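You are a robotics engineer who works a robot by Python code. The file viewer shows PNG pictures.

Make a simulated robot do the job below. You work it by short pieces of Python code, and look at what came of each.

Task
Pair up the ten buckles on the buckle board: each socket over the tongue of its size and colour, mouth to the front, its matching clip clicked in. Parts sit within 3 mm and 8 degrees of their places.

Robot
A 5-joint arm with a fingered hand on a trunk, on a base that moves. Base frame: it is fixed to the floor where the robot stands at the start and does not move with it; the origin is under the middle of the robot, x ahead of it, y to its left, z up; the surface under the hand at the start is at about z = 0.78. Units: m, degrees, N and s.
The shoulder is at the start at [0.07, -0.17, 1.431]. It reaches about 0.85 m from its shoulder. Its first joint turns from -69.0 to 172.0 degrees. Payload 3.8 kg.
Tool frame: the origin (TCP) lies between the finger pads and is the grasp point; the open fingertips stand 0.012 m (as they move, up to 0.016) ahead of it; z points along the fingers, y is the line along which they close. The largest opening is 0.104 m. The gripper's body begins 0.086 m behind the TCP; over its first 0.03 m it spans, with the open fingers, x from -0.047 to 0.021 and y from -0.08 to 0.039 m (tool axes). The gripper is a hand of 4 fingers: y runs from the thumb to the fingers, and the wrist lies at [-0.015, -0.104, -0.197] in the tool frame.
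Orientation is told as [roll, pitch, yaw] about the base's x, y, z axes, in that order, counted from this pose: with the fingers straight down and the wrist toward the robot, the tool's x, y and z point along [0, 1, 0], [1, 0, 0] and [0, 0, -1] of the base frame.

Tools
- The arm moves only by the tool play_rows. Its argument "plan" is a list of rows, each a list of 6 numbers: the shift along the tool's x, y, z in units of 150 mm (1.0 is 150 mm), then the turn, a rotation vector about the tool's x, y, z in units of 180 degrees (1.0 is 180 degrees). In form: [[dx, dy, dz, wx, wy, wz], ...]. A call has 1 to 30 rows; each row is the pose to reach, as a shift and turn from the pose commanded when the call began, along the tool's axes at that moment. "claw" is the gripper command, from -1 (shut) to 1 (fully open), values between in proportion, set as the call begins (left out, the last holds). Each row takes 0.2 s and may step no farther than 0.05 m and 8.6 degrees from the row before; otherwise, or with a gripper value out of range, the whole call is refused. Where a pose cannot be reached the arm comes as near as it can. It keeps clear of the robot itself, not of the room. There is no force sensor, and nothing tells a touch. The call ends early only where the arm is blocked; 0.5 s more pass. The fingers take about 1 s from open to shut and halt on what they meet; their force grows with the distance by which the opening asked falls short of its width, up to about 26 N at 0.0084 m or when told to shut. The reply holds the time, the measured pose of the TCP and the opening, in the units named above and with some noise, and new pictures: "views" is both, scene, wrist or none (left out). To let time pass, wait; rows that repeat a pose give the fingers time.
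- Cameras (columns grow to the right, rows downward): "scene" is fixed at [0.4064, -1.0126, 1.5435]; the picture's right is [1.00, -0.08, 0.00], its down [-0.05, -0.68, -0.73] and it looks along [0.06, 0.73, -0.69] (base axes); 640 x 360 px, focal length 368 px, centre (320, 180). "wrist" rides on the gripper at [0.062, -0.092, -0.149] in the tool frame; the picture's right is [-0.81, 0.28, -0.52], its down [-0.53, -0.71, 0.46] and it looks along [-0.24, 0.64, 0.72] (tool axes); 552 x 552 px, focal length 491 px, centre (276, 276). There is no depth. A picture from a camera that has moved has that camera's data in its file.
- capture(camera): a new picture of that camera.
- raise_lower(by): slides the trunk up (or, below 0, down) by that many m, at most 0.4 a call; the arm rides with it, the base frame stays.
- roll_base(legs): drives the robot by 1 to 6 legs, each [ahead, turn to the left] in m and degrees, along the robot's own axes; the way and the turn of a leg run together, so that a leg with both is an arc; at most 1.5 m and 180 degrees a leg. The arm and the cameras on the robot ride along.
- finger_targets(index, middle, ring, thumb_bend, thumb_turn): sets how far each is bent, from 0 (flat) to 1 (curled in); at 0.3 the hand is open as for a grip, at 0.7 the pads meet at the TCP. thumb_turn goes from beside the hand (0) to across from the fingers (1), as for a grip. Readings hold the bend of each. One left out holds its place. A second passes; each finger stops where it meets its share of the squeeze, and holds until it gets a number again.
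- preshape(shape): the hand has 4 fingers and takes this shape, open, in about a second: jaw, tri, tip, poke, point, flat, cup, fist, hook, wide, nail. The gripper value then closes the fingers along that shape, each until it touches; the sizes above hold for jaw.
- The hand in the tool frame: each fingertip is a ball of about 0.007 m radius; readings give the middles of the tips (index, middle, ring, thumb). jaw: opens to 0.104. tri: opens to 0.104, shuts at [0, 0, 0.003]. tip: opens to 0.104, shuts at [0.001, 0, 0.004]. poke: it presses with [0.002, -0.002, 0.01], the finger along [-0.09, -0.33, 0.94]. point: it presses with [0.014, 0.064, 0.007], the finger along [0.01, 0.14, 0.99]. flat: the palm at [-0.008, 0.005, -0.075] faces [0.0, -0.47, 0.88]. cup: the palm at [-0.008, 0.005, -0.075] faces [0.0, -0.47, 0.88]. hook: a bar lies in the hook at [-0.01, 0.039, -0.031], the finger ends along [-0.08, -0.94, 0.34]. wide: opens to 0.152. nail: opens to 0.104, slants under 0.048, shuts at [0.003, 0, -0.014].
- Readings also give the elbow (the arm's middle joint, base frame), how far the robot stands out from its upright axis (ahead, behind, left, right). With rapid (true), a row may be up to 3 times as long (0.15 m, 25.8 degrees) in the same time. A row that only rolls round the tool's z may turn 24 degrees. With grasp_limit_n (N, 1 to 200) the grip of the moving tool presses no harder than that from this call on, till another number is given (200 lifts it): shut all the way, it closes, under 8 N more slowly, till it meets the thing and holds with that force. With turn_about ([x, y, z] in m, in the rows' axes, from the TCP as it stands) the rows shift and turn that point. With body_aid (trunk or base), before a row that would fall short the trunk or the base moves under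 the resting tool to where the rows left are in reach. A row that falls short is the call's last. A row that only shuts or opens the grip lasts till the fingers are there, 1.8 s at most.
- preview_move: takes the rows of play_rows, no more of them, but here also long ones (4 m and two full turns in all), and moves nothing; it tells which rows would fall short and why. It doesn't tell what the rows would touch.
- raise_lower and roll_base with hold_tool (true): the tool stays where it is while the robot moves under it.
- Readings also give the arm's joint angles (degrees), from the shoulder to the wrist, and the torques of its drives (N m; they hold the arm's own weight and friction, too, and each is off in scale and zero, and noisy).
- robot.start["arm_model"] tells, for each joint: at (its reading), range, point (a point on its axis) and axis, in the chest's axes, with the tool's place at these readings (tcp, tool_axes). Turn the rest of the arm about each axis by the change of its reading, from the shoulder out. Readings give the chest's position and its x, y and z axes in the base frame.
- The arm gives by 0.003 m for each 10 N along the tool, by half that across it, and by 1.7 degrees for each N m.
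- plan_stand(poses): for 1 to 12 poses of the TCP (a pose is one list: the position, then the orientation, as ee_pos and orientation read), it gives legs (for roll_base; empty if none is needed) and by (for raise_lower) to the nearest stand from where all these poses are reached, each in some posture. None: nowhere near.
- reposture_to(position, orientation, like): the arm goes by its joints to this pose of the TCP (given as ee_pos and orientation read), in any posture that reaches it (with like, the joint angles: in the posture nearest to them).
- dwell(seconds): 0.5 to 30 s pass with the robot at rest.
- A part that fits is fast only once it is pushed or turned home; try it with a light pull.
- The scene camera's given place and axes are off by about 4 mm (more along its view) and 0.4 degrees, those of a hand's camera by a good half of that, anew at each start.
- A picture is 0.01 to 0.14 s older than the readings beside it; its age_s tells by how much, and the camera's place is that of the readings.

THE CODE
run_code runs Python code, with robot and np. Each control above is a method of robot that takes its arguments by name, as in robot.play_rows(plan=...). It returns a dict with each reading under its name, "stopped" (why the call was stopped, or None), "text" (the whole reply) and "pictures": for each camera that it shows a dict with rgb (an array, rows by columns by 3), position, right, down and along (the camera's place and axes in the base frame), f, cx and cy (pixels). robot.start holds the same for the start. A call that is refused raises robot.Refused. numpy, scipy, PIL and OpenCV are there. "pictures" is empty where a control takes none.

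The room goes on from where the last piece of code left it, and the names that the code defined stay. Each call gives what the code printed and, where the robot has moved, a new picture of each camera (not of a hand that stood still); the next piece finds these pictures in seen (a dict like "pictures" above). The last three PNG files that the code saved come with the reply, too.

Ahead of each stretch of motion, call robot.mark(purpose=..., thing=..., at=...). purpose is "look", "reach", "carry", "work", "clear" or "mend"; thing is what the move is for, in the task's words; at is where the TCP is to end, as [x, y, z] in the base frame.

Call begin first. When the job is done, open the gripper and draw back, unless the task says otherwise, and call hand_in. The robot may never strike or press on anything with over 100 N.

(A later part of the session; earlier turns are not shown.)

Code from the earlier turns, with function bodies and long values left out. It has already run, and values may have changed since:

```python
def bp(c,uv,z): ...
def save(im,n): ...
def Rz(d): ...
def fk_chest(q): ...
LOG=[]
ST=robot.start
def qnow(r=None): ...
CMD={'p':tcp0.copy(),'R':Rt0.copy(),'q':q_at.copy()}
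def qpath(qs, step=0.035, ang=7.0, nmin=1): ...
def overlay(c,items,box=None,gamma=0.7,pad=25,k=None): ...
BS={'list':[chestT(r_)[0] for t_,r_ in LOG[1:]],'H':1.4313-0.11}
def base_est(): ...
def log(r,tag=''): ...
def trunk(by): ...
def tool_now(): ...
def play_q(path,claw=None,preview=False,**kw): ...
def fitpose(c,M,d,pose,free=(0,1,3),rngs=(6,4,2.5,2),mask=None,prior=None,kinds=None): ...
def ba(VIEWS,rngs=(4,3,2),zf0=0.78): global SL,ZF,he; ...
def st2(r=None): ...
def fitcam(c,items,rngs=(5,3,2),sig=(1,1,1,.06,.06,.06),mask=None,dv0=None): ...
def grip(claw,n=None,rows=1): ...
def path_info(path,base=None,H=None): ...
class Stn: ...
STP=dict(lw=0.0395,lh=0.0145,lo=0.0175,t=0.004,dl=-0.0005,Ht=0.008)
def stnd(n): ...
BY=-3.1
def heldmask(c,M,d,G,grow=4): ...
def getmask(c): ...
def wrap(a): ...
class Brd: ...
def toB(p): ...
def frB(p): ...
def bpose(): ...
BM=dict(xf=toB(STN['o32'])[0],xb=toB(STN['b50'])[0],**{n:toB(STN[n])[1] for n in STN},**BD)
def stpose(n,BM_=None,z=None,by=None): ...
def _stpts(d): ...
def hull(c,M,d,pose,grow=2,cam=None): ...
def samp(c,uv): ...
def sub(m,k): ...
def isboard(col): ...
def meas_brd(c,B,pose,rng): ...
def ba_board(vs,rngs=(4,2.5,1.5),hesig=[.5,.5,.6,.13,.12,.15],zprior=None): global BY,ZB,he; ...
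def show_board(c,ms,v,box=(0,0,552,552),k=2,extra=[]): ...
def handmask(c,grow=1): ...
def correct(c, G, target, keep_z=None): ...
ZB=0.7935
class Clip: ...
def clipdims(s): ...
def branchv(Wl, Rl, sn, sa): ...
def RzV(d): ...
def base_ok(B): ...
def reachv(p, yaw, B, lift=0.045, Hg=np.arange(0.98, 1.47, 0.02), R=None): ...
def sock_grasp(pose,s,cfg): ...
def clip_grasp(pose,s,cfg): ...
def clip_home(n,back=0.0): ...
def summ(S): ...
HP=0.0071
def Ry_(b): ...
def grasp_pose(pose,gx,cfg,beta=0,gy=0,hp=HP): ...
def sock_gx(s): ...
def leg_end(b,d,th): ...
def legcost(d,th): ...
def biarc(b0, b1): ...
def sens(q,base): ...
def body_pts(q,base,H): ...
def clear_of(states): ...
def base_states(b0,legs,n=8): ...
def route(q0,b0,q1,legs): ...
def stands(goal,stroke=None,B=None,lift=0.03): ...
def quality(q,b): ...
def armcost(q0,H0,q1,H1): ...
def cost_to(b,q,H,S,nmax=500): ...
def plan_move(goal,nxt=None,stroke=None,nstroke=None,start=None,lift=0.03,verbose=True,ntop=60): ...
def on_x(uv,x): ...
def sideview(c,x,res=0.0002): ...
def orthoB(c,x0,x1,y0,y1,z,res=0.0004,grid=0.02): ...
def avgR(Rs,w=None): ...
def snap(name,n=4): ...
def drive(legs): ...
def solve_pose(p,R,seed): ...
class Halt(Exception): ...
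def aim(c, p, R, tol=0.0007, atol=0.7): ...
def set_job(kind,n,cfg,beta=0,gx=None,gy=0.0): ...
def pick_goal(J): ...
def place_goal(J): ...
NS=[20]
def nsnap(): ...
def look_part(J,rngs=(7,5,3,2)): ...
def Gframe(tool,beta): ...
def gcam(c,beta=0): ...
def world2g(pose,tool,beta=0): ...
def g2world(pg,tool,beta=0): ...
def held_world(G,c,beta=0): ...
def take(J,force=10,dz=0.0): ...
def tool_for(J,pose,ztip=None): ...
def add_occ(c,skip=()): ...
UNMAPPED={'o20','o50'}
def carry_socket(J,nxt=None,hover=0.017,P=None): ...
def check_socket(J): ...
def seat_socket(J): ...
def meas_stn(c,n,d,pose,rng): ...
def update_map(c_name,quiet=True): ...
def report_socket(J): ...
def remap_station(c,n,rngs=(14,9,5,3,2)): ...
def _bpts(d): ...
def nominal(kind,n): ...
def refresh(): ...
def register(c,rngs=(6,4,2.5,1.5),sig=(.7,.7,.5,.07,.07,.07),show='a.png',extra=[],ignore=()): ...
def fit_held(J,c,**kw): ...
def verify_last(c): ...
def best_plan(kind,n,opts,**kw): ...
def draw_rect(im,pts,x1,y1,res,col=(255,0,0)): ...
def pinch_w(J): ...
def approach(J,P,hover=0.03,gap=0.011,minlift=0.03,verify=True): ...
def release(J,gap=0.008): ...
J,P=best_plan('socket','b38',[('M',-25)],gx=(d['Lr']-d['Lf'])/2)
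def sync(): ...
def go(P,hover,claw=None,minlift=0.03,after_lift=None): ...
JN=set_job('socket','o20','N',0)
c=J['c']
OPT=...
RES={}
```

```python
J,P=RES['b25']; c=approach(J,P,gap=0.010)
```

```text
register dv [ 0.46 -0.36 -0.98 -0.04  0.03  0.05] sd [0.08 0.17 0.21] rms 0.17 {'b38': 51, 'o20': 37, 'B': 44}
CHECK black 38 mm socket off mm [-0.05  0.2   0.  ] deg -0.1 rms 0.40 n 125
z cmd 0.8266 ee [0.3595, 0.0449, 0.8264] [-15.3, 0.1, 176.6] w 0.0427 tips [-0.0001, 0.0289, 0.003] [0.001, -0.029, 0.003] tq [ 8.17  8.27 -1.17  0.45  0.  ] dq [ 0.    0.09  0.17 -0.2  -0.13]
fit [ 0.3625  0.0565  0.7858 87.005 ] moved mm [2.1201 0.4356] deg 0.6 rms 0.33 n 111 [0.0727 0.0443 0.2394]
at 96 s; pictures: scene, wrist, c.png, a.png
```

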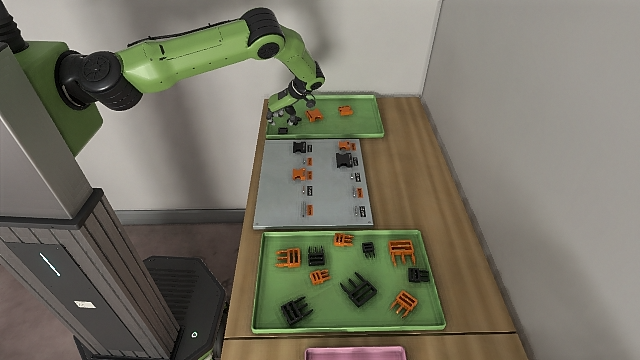

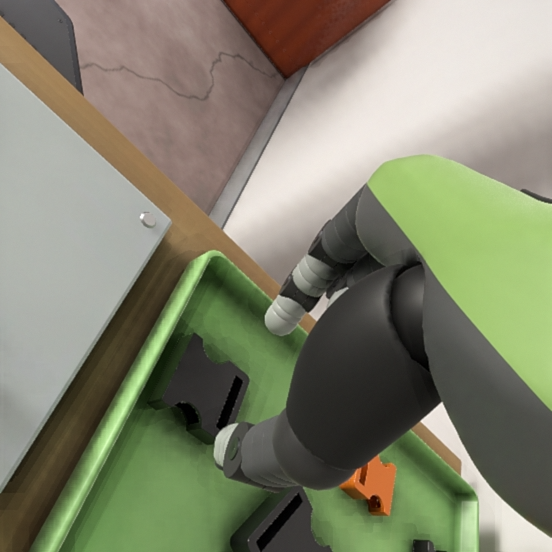

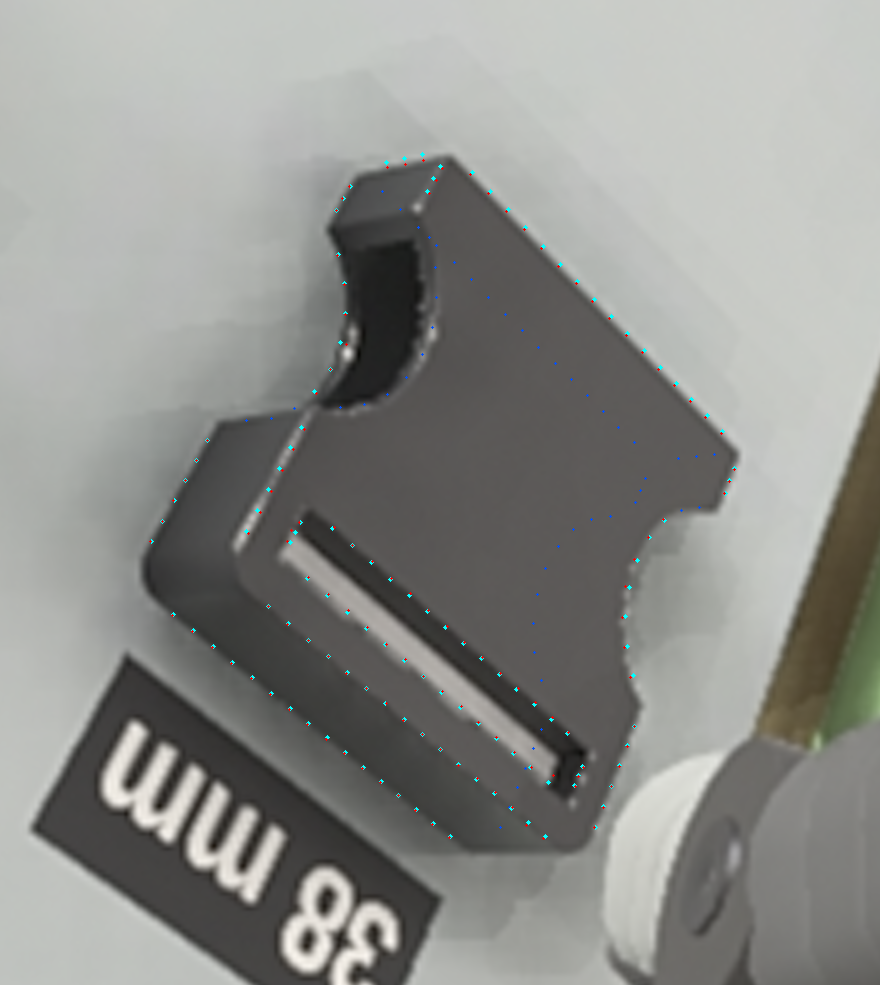

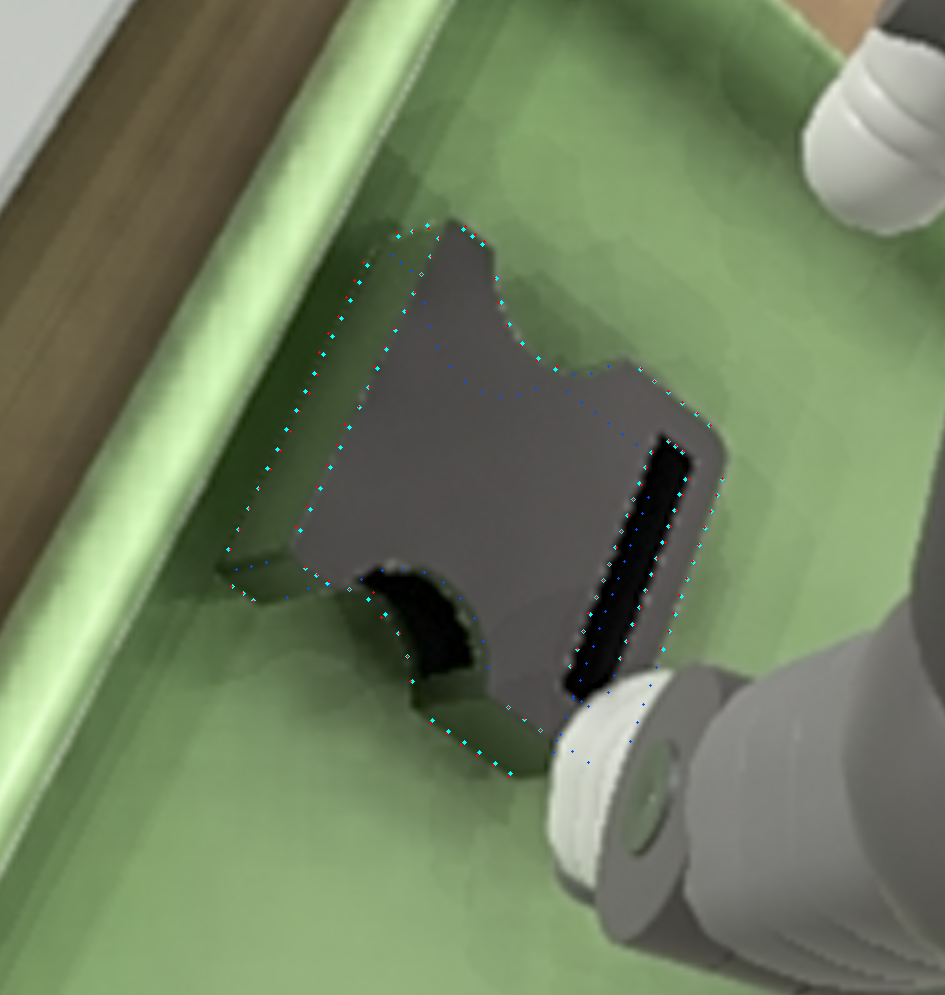

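```python
take(J)
JN=set_job('socket','o50','F',0)
if abs(J['w']-(pinch_w(J)-0.0045))<0.003: carry_socket(J,pick_goal(JN))
```

```text
aim: shift mm [  2.1178  -0.1394 -29.8275] yaw 0.43 tilt [-0.1702  0.1058]
z cmd 0.7967 ee [0.361, 0.045, 0.7966] [-15.1, 0.1, 177.1] w 0.0427 tips [-0.0001, 0.0289, 0.003] [0.001, -0.029, 0.003] tq [ 7.39  7.89 -1.74  0.29  0.  ] dq [ 0.01  0.15  0.15 -0.25 -0.23]
z cmd 0.7967 ee [0.3613, 0.0447, 0.7968] [-15.1, 0.1, 177.1] w 0.0324 tips [-0.0006, 0.0244, 0.004] [-0.0007, -0.023, 0.0024] tq [ 7.47  8.41 -0.92  0.45  0.07] dq [ 0.01  0.15  0.05 -0.15 -0.23]
expected [ 10.5  -0.2 -10.9] [-0.1  0.2  0.2]
held mm [ 11.1   0.6 -10.9] deg [-0.5  0.6 -0.1] rms 0.39 n 75 [0.28 0.3  0.32 0.38 0.55 0.45]
at 98 s; pictures: scene, wrist, b.png
```

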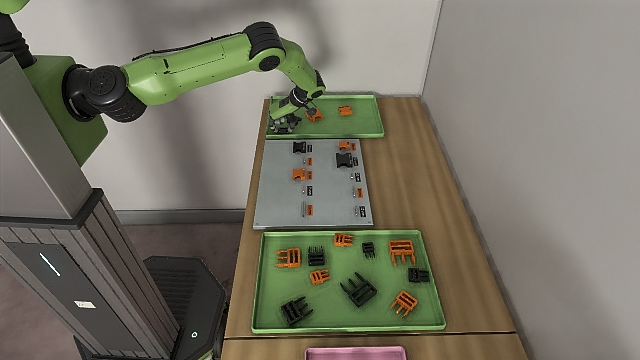

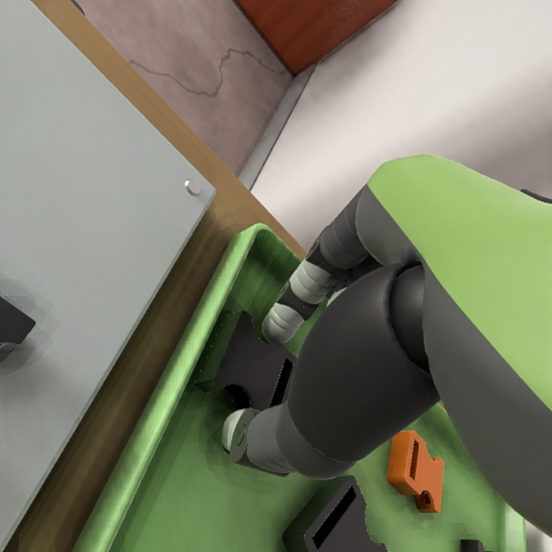

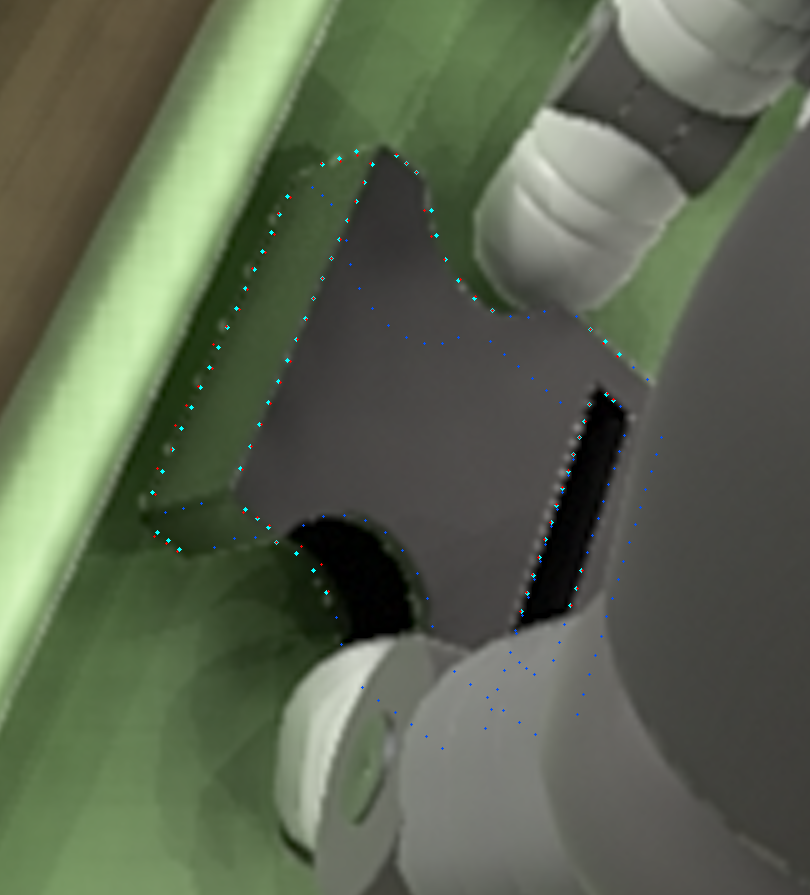

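```python
print(ST['bend'],ST['clock'])
r=log(robot.dwell(seconds=0.5),'dwell'); st2(); print(r['bend'])
for tag,r_ in LOG:
    if tag=='rows' and r_['gripper_width']<0.04: print(r_['clock'],r_['gripper_width'],r_['bend'],r_['fingertips'][0],r_['fingertips'][3])
```

```text
[0.56, 0.93, 0.95, 0.59, 1.0] 97.8
z cmd 0.7967 ee [0.3611, 0.0449, 0.7967] [-15.1, 0.0, 177.1] w 0.0304 tips [0.0005, 0.023, 0.0045] [-0.0002, -0.0213, 0.0026] tq [ 7.95  7.68 -0.91  0.4   0.03] dq [ 0.01  0.05  0.05 -0.15 -0.23]
[0.57, 0.94, 0.96, 0.59, 1.0]
15.6 0.0354 [0.56, 0.97, 0.98, 0.57, 1.0] [0.0011, 0.0248, 0.0038] [0.0003, -0.025, 0.0024]
21.4 0.0343 [0.56, 1.0, 1.0, 0.57, 1.0] [0.0, 0.0249, 0.0049] [0.0003, -0.025, 0.0024]
22.0 0.0343 [0.56, 1.0, 1.0, 0.57, 1.0] [0.0, 0.0249, 0.0049] [0.0003, -0.025, 0.0024]
24.3 0.0343 [0.56, 1.0, 1.0, 0.57, 1.0] [0.0, 0.0249, 0.0049] [0.002, -0.025, 0.0036]
60.7 0.0299 [0.58, 0.96, 0.98, 0.6, 1.0] [0.0006, 0.0222, 0.0042] [-0.0001, -0.0207, 0.0025]
66.5 0.0286 [0.58, 1.0, 1.0, 0.6, 1.0] [0.0006, 0.0222, 0.0042] [-0.0001, -0.0207, 0.0025]
68.7 0.0286 [0.58, 1.0, 1.0, 0.6, 1.0] [0.0006, 0.0222, 0.0042] [-0.0001, -0.0207, 0.0025]
71.1 0.0393 [0.54, 0.94, 0.95, 0.55, 1.0] [0.0005, 0.028, 0.0034] [-0.0005, -0.0281, 0.0018]
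79.5 0.0371 [0.56, 0.94, 0.96, 0.56, 1.0] [0.0001, 0.025, 0.0037] [0.0004, -0.0264, 0.0031]
87.1 0.0369 [0.56, 0.99, 1.0, 0.56, 1.0] [0.0001, 0.025, 0.0037] [-0.0004, -0.0256, 0.0026]
88.9 0.0348 [0.55, 0.99, 1.0, 0.56, 1.0] [0.0001, 0.025, 0.0037] [-0.0004, -0.0256, 0.0026]
97.8 0.0324 [0.56, 0.93, 0.95, 0.59, 1.0] [-0.0006, 0.0244, 0.004] [-0.0007, -0.023, 0.0024]
at 98 s; pictures: scene, wrist
```

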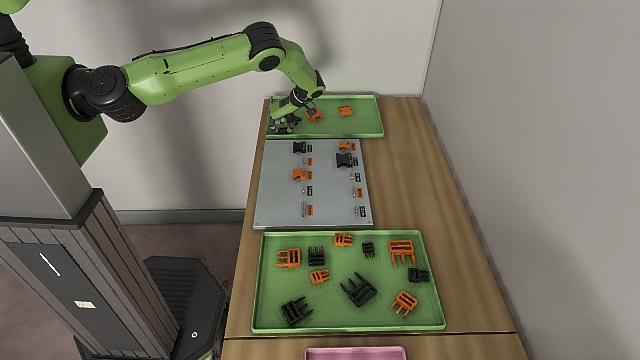

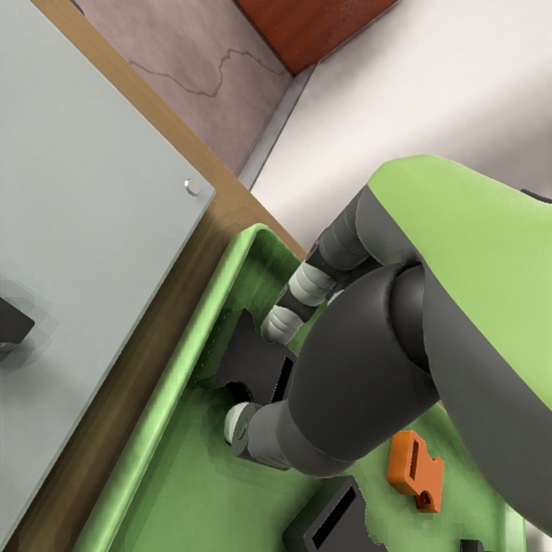

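```python
def take(J,force=10,dz=0.0,rows=4):
    J['db'][J['n']]=J['pose']; p,R=pick_goal(J); p[2]+=dz
    by=aim(J['c'],p,R); trunk(by); st2()
    r=grip(-1,force,rows=rows); st2()
    c=nsnap(); G0=world2g(J['pose'],c['toolfit'],J['beta']); print('expected',np.round(G0[:3]*1000,1),np.round(G0[3:],1))
    J['G']=G0; fit_held(J,c,rngs=(8,5,3,2)); J['w']=ST['gripper_width']; J['G_pick']=J['G'].copy()
def held_ok(J): return -0.0085<J['w']-pinch_w(J)<0.0
carry_socket(J,pick_goal(JN))
```

```text
cost 8.9 (4.1) legs [[0.0, -40.0]] base [-0.1608 -0.3079 42.1725] q [-45.6 115.1 114.6  -6.7  71.6] H 1.140 Hc 1.193 base wall 0.111 sens [array([-0.372, -1.035]), np.float64(-0.0), np.float64(3.839)]
base [-0.1606 -0.3083 42.0898] miss [ 0.0002 -0.0004 -0.0827]
z cmd 0.8217 ee [0.409, -0.2588, 0.8212] [-15.2, -0.2, 87.2] w 0.029 tips [0.0, 0.0232, 0.0041] [-0.0002, -0.0213, 0.0026] tq [ 7.46  8.39  0.74  0.09 -0.03] dq [ 0.2  -0.09  0.04 -0.12  0.08]
held mm [ 10.5   0.8 -10.6] deg [-0.9  0.2 -0.3] rms 0.31 n 71 [0.26 0.28 0.3  0.32 0.47 0.42]
register dv [-0.32  0.14 -0.9  -0.05 -0.02  0.04] sd [0.12 0.16 0.15] rms 0.12 {'b38': 33, 'o20': 43, 'o32': 14, 'b25': 5, 'b20': 46, 'o38': 11, 'B': 54, 'sb38': 93}
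slot - tongue mm [-0.51  0.36 16.54] deg -0.42
at 105 s; pictures: scene, wrist, b.png, a.png
```

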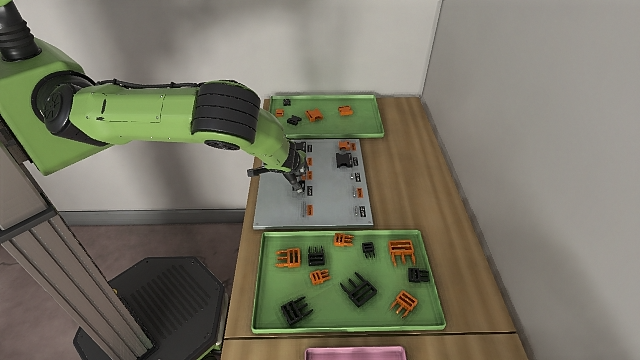

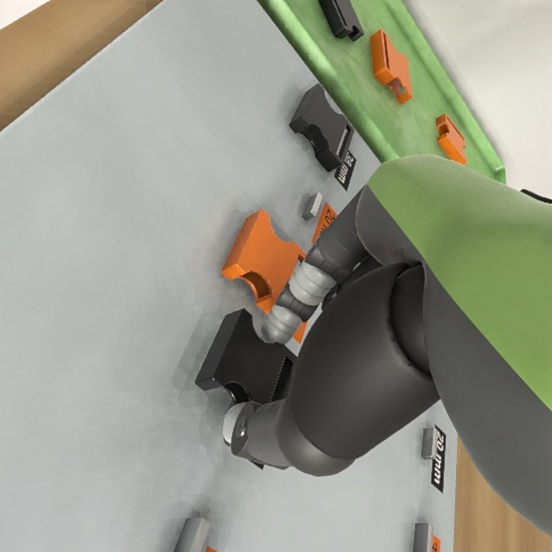

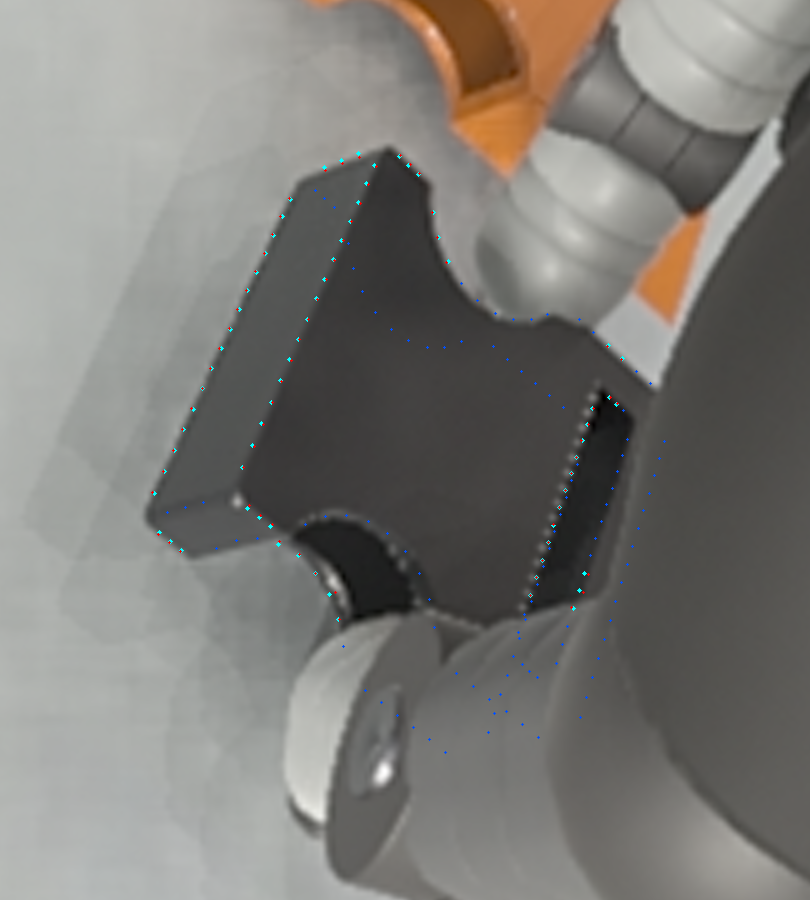

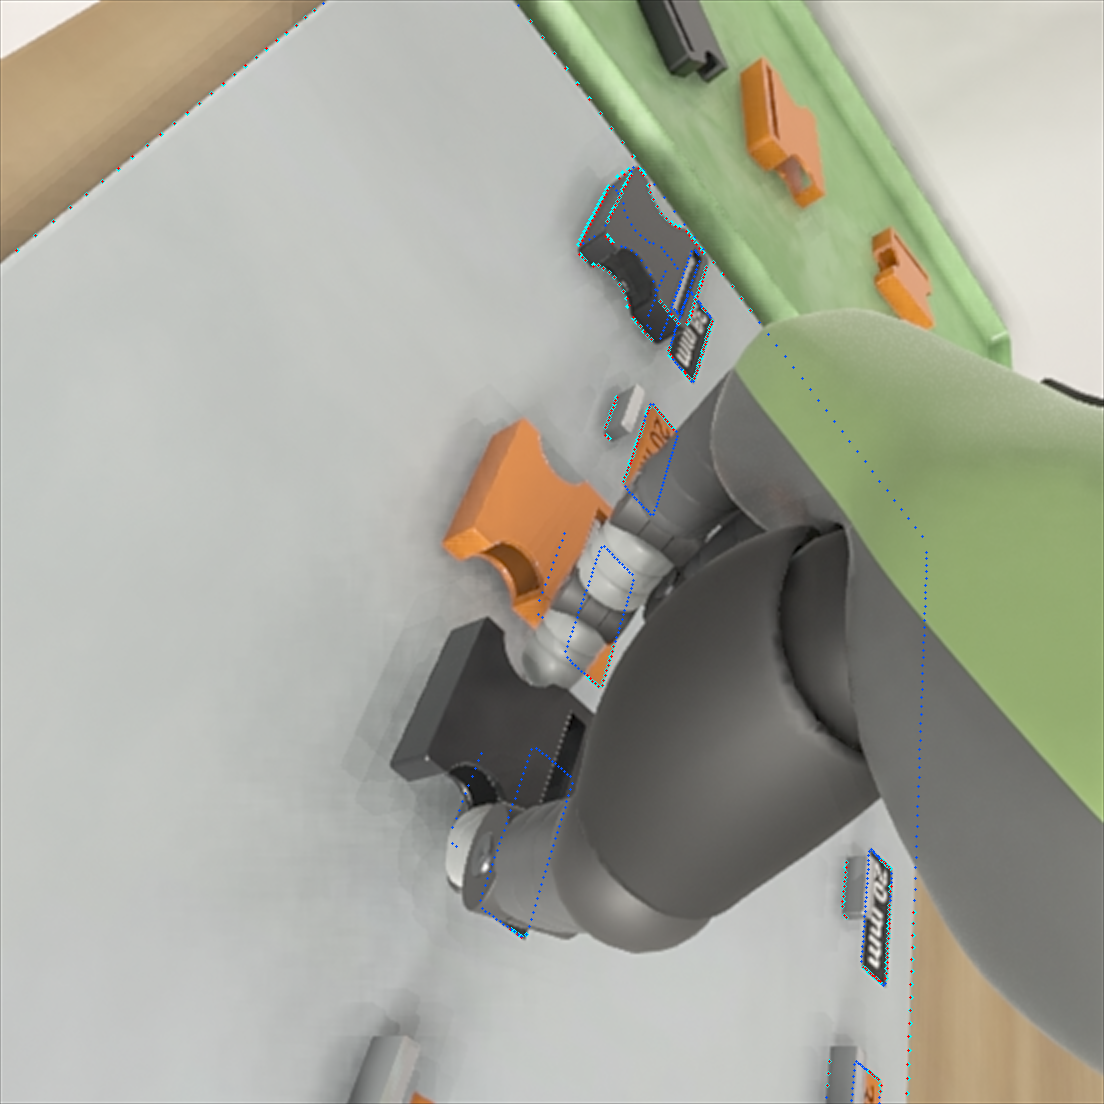

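```python
c=J['c']; cor=toB(bp(c,np.array([207.3,547.0]),ZB)); print(cor,cor[1]-STP['lw']/2,cor[0]-STP['lo']+STP['lh']/2)
BM['o50']=cor[1]-STP['lw']/2
ms=update_map('V%d'%NS[0]); register(c,show=None); report_socket(J)
save(overlay(c,[(Stn,stnd('o50'),stpose('o50'),None)],box=(165,505,230,552),k=12),'c.png')
def seat_socket(J):
    c=J['c']; p,R=tool_for(J,stpose(J['n']),ZB+HP+0.0003)
    hw,_=held_world(J['G'],c,J['beta']); pt,Rt=c['toolfit']; dR=Rz(wrap(BY-hw[3])); z=p[2]
    p=stpose(J['n'])[:3]+dR@(pt-hw[:3]); p[2]=z
    by=aim(c,p,dR@Rt,tol=0.0005,atol=0.8); trunk(by); st2()
    Gb=J['G'].copy(); c=nsnap(); fit_held(J,c,rngs=(8,5,3,2),prior=[4,4,0.8,5,3,10]); register(c,show=None); J['c']=c
    hw,_=held_world(J['G'],c,J['beta']); print('change in hand',np.round((J['G']-Gb)*[1e3,1e3,1e3,1,1,1],1),'slot - tongue mm',np.round(Rz(-BY)@(hw[:3]-stpose(J['n'])[:3])*1000,2),'deg %.2f'%wrap(hw[3]-BY))
seat_socket(J)
```

```text
[ 0.4453 -0.2889] -0.3087049051817816 0.4344797014636435
he [-0.4183 -2.44   -7.0768 -0.1037 -0.0891 -0.309 ] z 0.7938 +- 0.41 yaw -3.35 0.10 {'lw': 39.57, 'lh': 14.69, 'lo': 18.2, 't': 4.0, 'dl': -0.74, 'Ht': 8.0} rms 0.23899835664498356
V38 [-0.266   0.134  -0.7173 -0.0468 -0.0264  0.0302] {'b38': 34, 'o20': 43, 'o32': 14, 'b25': 5, 'b20': 47, 'o38': 11, 'B': 54}
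{'xf': (434.3, 0.5), 'xb': (579.9, 0.5), 'x0': (301.3, 0.5), 'x1': (621.2, 0.6), 'y1': (14.6, 0.8), 'b38': (-34.7, 0.8), 'o20': (-101.8, 0.8), 'o32': (-166.3, 0.7), 'b25': (-232.9, 0.7), 'o50': (-308.7, 10.0), 'o25': (-28.2, 0.8), 'b50': (-103.8, 0.8), 'b20': (-177.0, 0.8), 'o38': (-244.2, 0.8), 'b32': (-316.9, 0.8)}
register dv [-0.27  0.12 -0.7  -0.04 -0.02  0.03] sd [0.11 0.16 0.15] rms 0.11 {'b38': 31, 'o20': 44, 'o32': 14, 'b25': 5, 'b20': 47, 'o38': 11, 'B': 53, 'sb38': 93}
slot - tongue mm [-0.43  0.38 16.63] deg -0.42
aim: shift mm [  0.4049  -0.4787 -16.1097] yaw 0.42 tilt [ 0. -0.]
z cmd 0.8056 ee [0.4097, -0.2581, 0.8051] [-15.1, -0.2, 87.7] w 0.0287 tips [0.0005, 0.0213, 0.004] [-0.001, -0.021, 0.0035] tq [7.4  8.44 0.47 0.08 0.  ] dq [ 0.11 -0.18  0.01 -0.06 -0.07]
held mm [12.3  2.6 -9.7] deg [ 0.3  1.  -7. ] rms 0.27 n 67 [0.29 0.33 0.36 0.41 0.67 0.52]
register dv [-0.48 -0.51 -0.36 -0.04 -0.03  0.04] sd [0.11 0.22 0.17] rms 0.14 {'b38': 28, 'o20': 24, 'o32': 3, 'b20': 38, 'o38': 8, 'B': 41, 'sb38': 91}
change in hand [ 1.9  1.8  0.9  1.2  0.8 -6.7] slot - tongue mm [1.66 1.59 1.74] deg 1.22
at 107 s; pictures: scene, wrist, c.png, b.png
```

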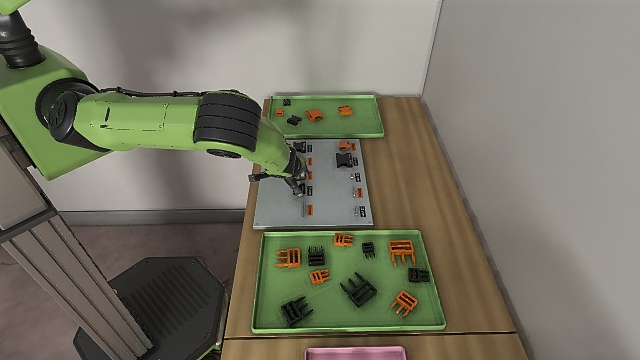

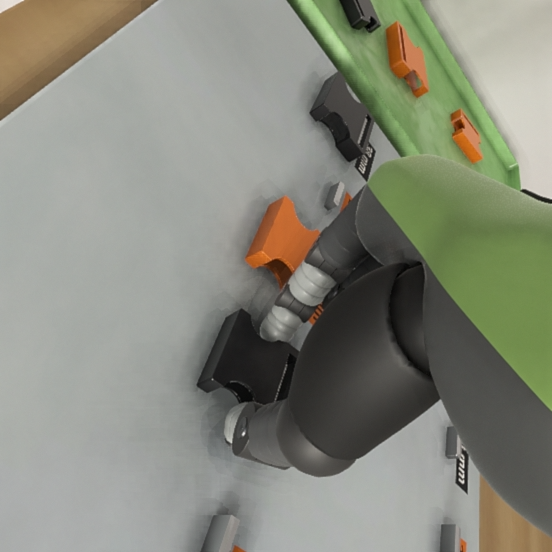

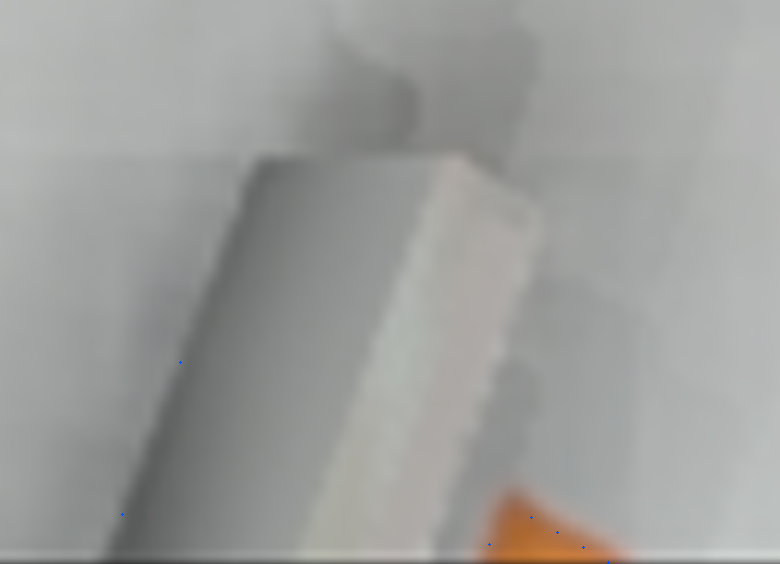

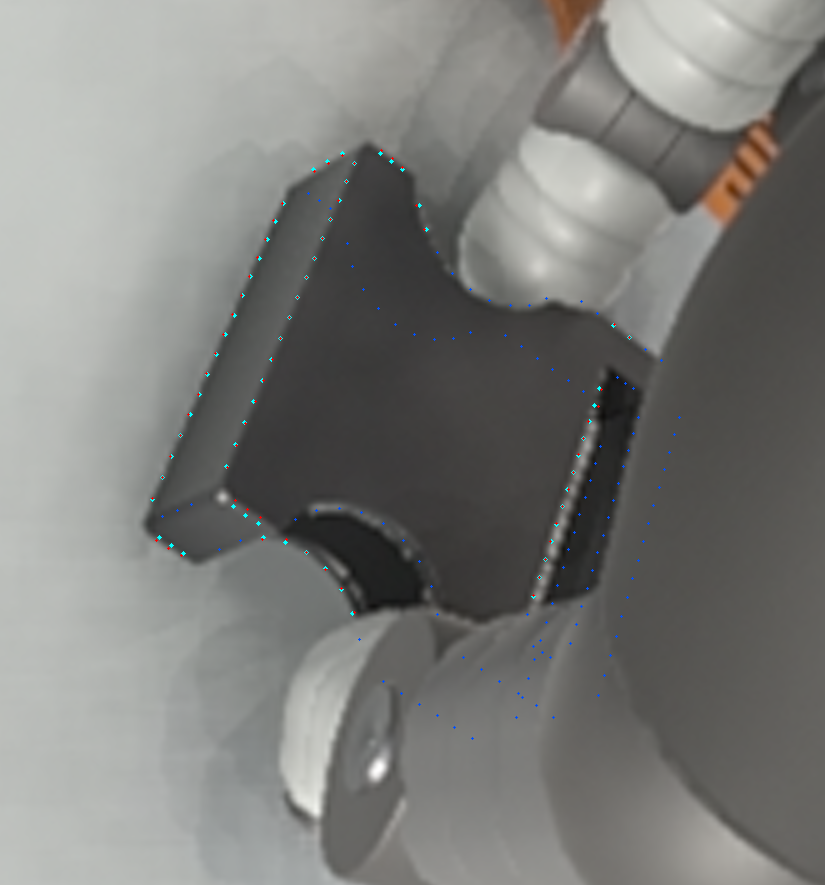

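```python
def settle_check(J,c=None):
    c=c or nsnap(); c['held']=np.zeros((552,552),np.uint8); register(c,show=None,ignore=(J['n'],))
    tp=nominal(J['kind'],J['n']); p0=np.r_[tp,0,0]
    po,m=fitpose(c,J['M'],J['d'],p0,rngs=(6,4,2.5)); print('flat fit off',np.round(Rz(-BY)@(po[:3]-tp[:3])*1000,2),'deg %.1f rms %.2f n %d'%(wrap(po[3]-BY),m['rms'],m['n']))
    p6,m6=fitpose(c,J['M'],J['d'],po,free=(0,1,2,3,4,5),rngs=(4,2.5,2),prior=[0.7,0.7,5,3,5,10]); print('free fit off',np.round(Rz(-BY)@(p6[:3]-tp[:3])*1000,2),np.round([wrap(p6[3]-BY),p6[4],p6[5]],1),'rms %.2f'%m6['rms'])
    save(overlay(c,[(J['M'],J['d'],po,m)],pad=30,k=5),'b.png')
release(J); JP=J
settle_check(J)
```

```text
z cmd 0.8056 ee [0.4096, -0.2583, 0.8048] [-15.0, -0.2, 87.7] w 0.0409 tips [0.0, 0.0269, 0.004] [0.0006, -0.0296, 0.0021] tq [7.99 9.11 0.66 0.13 0.04] dq [ 0.11 -0.18  0.01 -0.06 -0.07]
register dv [-0.56 -0.63 -0.34 -0.04 -0.04  0.04] sd [0.11 0.22 0.17] rms 0.14 {'b38': 26, 'o20': 22, 'o32': 5, 'b20': 37, 'o38': 8, 'B': 41, 'sb38': 91}
flat fit off [ 0.38 -0.05  0.  ] deg 1.3 rms 0.50 n 90
free fit off [ 0.82  0.62 -0.79] [1.6 0.7 0.1] rms 0.52
at 108 s; pictures: scene, wrist, b.png
```

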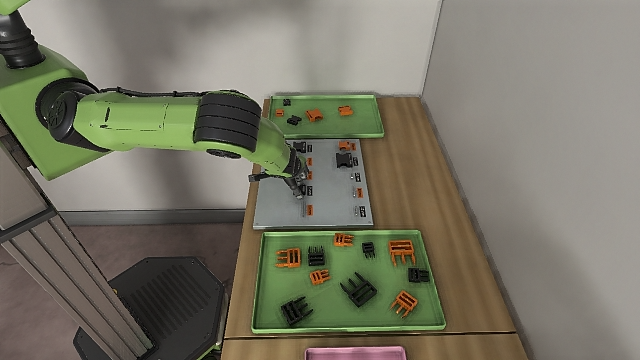

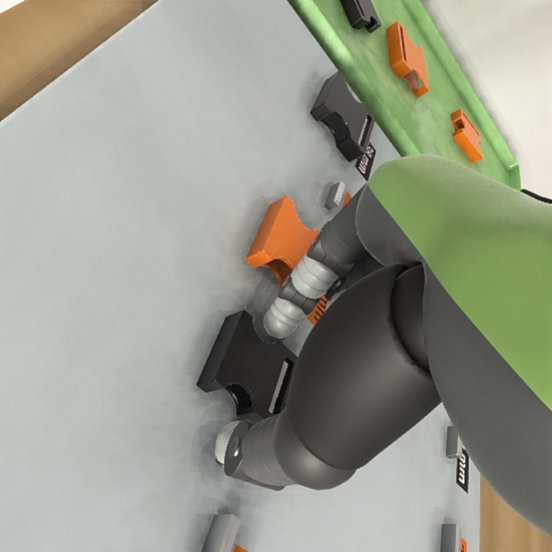

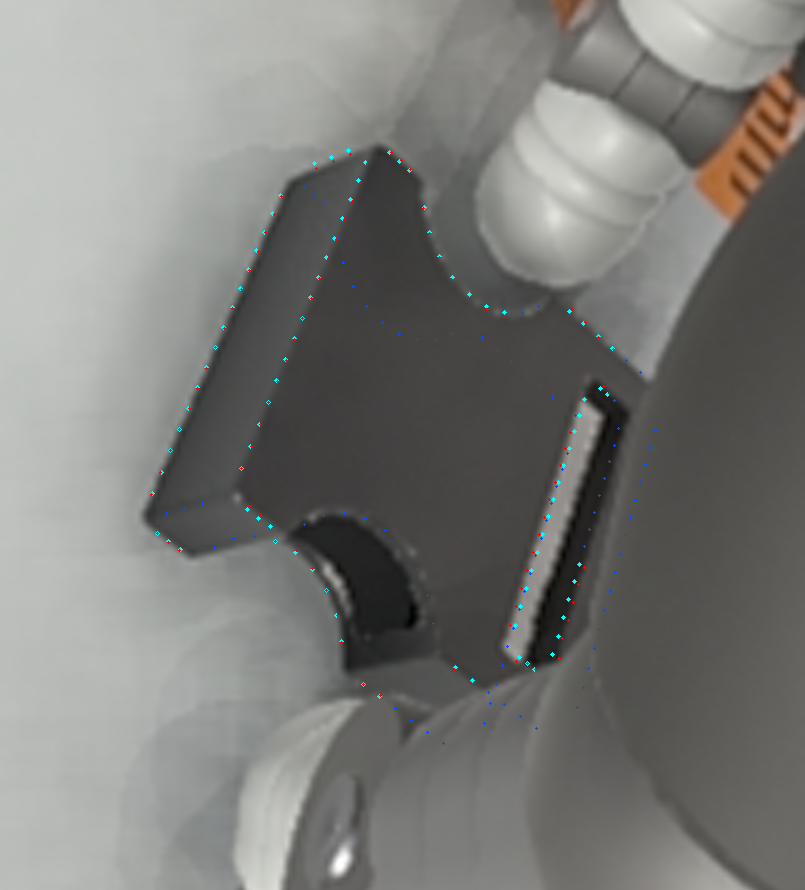

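```python
ms=update_map('V%d'%NS[0])
OPT.pop('b25'); RES={}
for n in OPT:
    print(n); RES[n]=best_plan('socket',n,OPT[n])
```

```text
he [-0.3758 -2.4293 -7.0022 -0.0984 -0.0865 -0.307 ] z 0.7939 +- 0.40 yaw -3.36 0.10 {'lw': 39.54, 'lh': 14.67, 'lo': 18.19, 't': 4.0, 'dl': -0.73, 'Ht': 8.0} rms 0.23696756968901755
V40 [-0.4214 -0.528  -0.2362 -0.0378 -0.0313  0.0379] {'b38': 26, 'o20': 21, 'o32': 5, 'o50': 3, 'b20': 37, 'o38': 8, 'B': 41}
{'xf': (434.3, 0.5), 'xb': (579.8, 0.5), 'x0': (301.4, 0.5), 'x1': (621.1, 0.6), 'y1': (14.5, 0.8), 'b38': (-34.8, 0.8), 'o20': (-101.8, 0.7), 'o32': (-166.2, 0.7), 'b25': (-232.8, 0.7), 'o50': (-308.2, 0.8), 'o25': (-28.2, 0.8), 'b50': (-103.8, 0.7), 'b20': (-176.9, 0.7), 'o38': (-244.0, 0.7), 'b32': (-316.9, 0.8)}
o20
N 0 total 10.6 | legs [[0.0, 55.0]] base [-0.16 -0.31 97.11] q [ 10.  38.  68. -84.  94.] H 1.31/1.35 wall 0.278 arm | legs [] q [-49.  54.  56.  26.  62.] H 1.39/1.45
N 15 total 13.0 | legs [[-0.08, 0.0], [-0.0, 49.89]] base [-0.22 -0.36 92.  ] q [ 19.  39.  66. -73.  93.] H 1.25/1.30 wall 0.256 base | legs [] q [-53.  77.  49.  50.  90.] H 1.25/1.34
b32
N 0 total 14.9 | legs [[0.02, 47.5]] base [-0.15 -0.29 89.61] q [  18.   37.   68. -102.  107.] H 1.27/1.30 wall 0.263 arm | legs [[-0.02, -12.5]] q [-55.  72.  35.  61.  64.] H 1.25/1.38
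N 15 total 17.4 | legs [[0.03, 45.0]] base [-0.15 -0.28 87.11] q [   7.   40.   90. -104.  119.] H 1.23/1.27 wall 0.277 base | legs [[-0.21, 0.0]] q [-54.  81.  28.  74.  90.] H 1.16/1.34
b20
N -25 total 10.7 | legs [[0.2, 40.0]] base [-0.07 -0.14 82.11] q [-50. 113.  91.  43.  21.] H 1.13/1.19 wall 0.301 arm | legs [[0.0, -47.5]] q [-44. 107. 104.   2.  53.] H 1.14/1.19
N -30 total 11.2 | legs [[0.15, 45.0]] base [-0.1  -0.18 87.11] q [-49. 106.  82.  48.  17.] H 1.13/1.19 wall 0.300 arm | legs [[0.0, -45.0]] q [-43.  98. 102.  -4.  47.] H 1.17/1.21
o50
N 25 total 16.9 | legs [[0.06, 7.5], [0.0, 49.34]] base [-0.12 -0.26 98.95] q [ 18.  39.  41. -89. 157.] H 1.33/1.38 wall 0.283 arm | legs [[-0.28, -5.0]] q [-56.  64.  71.  36.  84.] H 1.33/1.40
N 30 total 17.4 | legs [[0.06, 7.5], [0.0, 49.34]] base [-0.12 -0.26 98.95] q [ 12.  41.  53. -95. 162.] H 1.30/1.36 wall 0.277 arm | legs [[-0.28, -7.5]] q [-56.  68.  70.  42.  90.] H 1.30/1.38
F 0 total 13.7 | legs [[0.2, 17.5], [0.01, 20.03]] base [-0.03 -0.15 79.64] q [-54.  97.  95.  11.  74.] H 1.23/1.26 wall 0.235 arm | legs [[0.0, -40.0]] q [ -17.   26.   92. -101.  135.] H 1.40/1.43
F 15 total 13.2 | legs [[0.21, 30.0]] base [-0.05 -0.13 72.11] q [-51. 111.  87.  37.  91.] H 1.14/1.19 wall 0.281 base | legs [[0.0, -30.0]] q [ -29.   35.  110. -102.  152.] H 1.34/1.37
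o38
F 0 total 12.1 | legs [[0.06, 40.0]] base [-0.13 -0.26 82.11] q [ 45.  40.  21. -47.  50.] H 1.26/1.29 wall 0.270 arm | legs [[-0.09, -15.0]] q [ 41.  41.  14. -86. 124.] H 1.31/1.34
F 15 total 12.3 | legs [[0.03, 25.0]] base [-0.14 -0.28 67.11] q [ 60.  27.  17. -41.  45.] H 1.19/1.24 wall 0.240 base | legs [] q [ 22.  37.  21. -70. 143.] H 1.41/1.44
F 25 total 13.1 | legs [[0.26, 35.0]] base [-0.03 -0.09 77.11] q [-55.  91.  99. -35. 161.] H 1.22/1.27 wall 0.238 arm | legs [[0.0, -37.5]] q [ -11.   42.  104. -105.  145.] H 1.26/1.30
at 108 s; pictures: none, as the robot has not moved
```

```python
UNMAPPED.clear()
J,P=RES['o20']; J['gy']=0.0015; P['goal']=pick_goal(J); c=approach(J,P,gap=0.009)
```

```text
register dv [-0.07  0.16 -0.18 -0.03 -0.05  0.02] sd [0.21 0.2  0.24] rms 0.13 {'b38': 34, 'o20': 81, 'o32': 45, 'b25': 51, 'o50': 18, 'o25': 36, 'b50': 18, 'b20': 33, 'o38': 30, 'B': 73, 'sb50': 87, 'so25': 38, 'sb38': 93}
CHECK black 25 mm socket off mm [ 0.94 -0.08  0.  ] deg 0.9 rms 0.50 n 117
base [-0.1598 -0.3083 97.1634] miss [ 0.0009 -0.0003  0.054 ]
z cmd 0.8267 ee [0.348, 0.1633, 0.8249] [-0.3, 0.2, -5.5] w 0.0373 tips [0.0001, 0.0247, 0.0042] [0.0003, -0.0263, 0.0027] tq [ 7.46 12.13  4.53  0.21  0.05] dq [ 0.23 -0.04 -0.33 -0.   -0.28]
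fit [  0.3494   0.1519   0.7858 -95.3593] moved mm [ 2.4186 -1.4875] deg 0.1 rms 0.38 n 106 [0.0773 0.0505 0.2672]
at 120 s; pictures: scene, wrist, c.png, a.png
```

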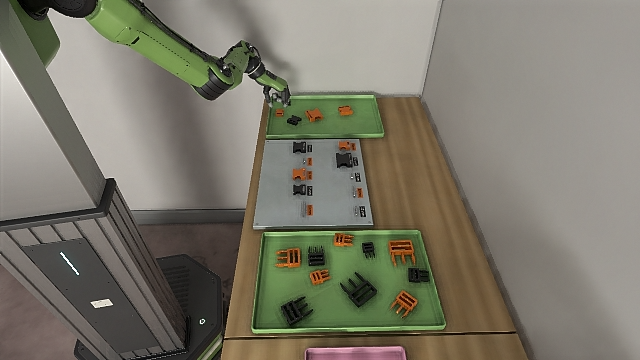

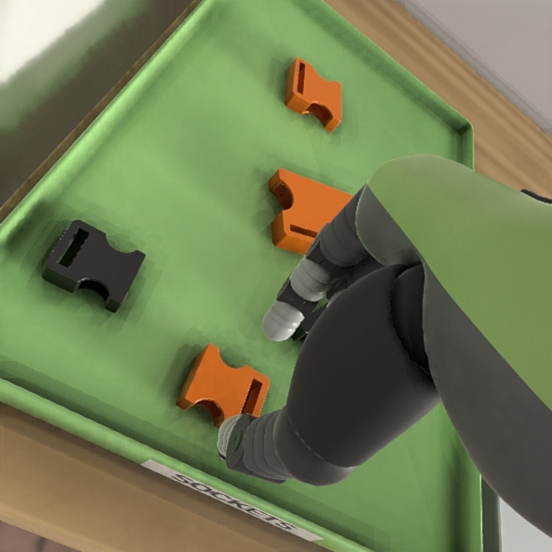

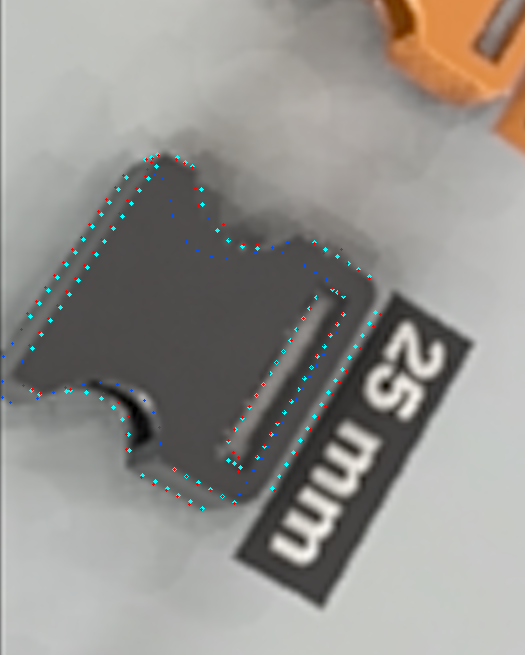

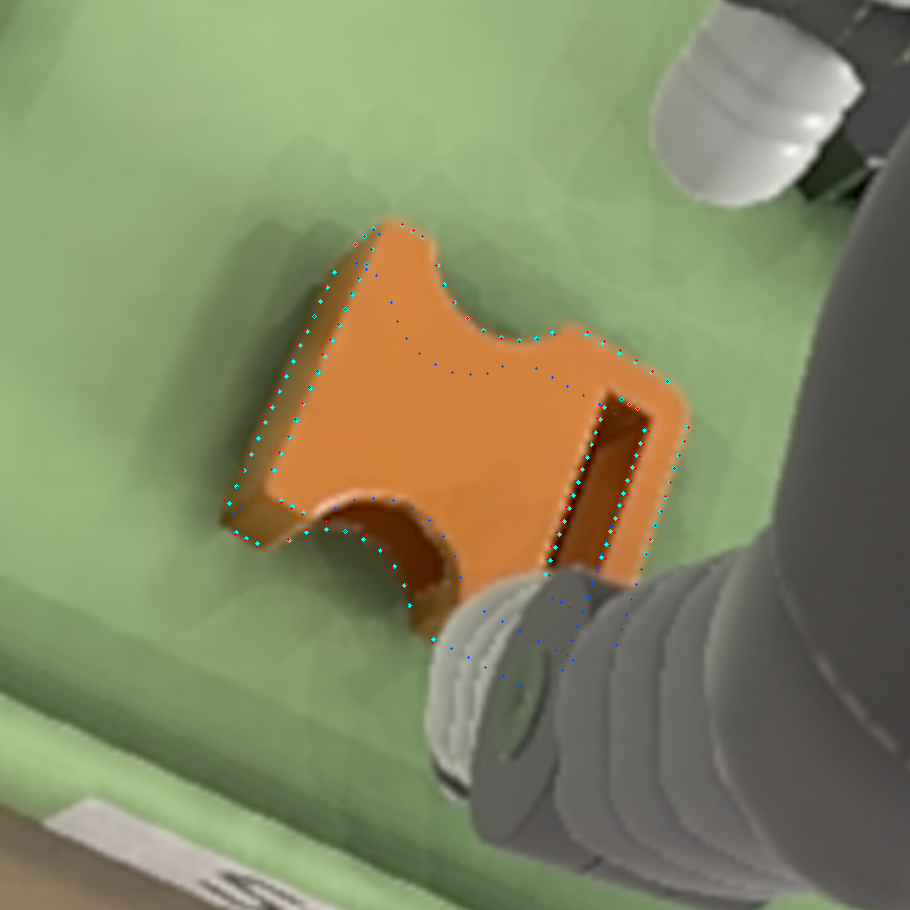

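```python
J['gy']=0.001
take(J)
JN=set_job('socket','b32','N',0)
if held_ok(J): carry_socket(J,pick_goal(JN))
```

```text
aim: shift mm [  3.5978  -2.1531 -28.7446] yaw 0.08 tilt [ 0.2542 -0.1367]
z cmd 0.7980 ee [0.3507, 0.1598, 0.7979] [-0.2, 0.2, -5.5] w 0.0373 tips [0.0001, 0.0247, 0.0042] [0.0003, -0.0263, 0.0027] tq [ 7.32 11.6   4.51  0.19 -0.03] dq [ 0.13 -0.03 -0.27 -0.1  -0.28]
z cmd 0.7980 ee [0.3506, 0.1601, 0.7975] [-0.3, 0.2, -5.5] w 0.0254 tips [0.0017, 0.0187, 0.0039] [-0.0002, -0.018, 0.0031] tq [ 7.19 12.36  5.03  0.1   0.02] dq [ 0.13 -0.03 -0.27  0.   -0.28]
expected [  8.4  -0.6 -11.4] [0.1 0.1 0.3]
held mm [  8.    1.  -11.2] deg [1.1 0.7 0.4] rms 0.43 n 75 [0.21 0.29 0.39 0.4  0.73 0.65]
cost 7.8 (3.2) legs [] base [-0.1604 -0.3074 97.1196] q [-48.4  53.6  55.5  25.9  62.5] H 1.394 Hc 1.448 base wall 0.276 sens [array([-0.654, -0.398]), np.float64(-0.002), np.float64(2.821)]
!! joints off [ 0.5287 -0.3517 -0.5312  0.1431 -0.728 ]
z cmd 0.8221 ee [0.4205, -0.1291, 0.8214] [-0.2, 0.0, 85.6] w 0.0255 tips [0.0017, 0.0187, 0.0039] [0.0013, -0.0181, 0.0026] tq [-5.11 10.43  0.17  0.5   0.04] dq [ 0.23 -0.15 -0.33  0.14 -0.33]
held mm [  7.5   0.8 -11.2] deg [0.4 0.4 0.8] rms 0.57 n 75 [0.21 0.3  0.39 0.42 0.84 0.67]
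register dv [-1.05  0.37  0.35  0.02  0.01  0.02] sd [0.14 0.13 0.17] rms 0.23 {'b38': 3, 'o20': 9, 'o32': 14, 'B': 35, 'sb50': 40, 'sb38': 63}
slot - tongue mm [-0.55 -0.84 16.93] deg -0.58
at 130 s; pictures: scene, wrist, b.png, a.png
```

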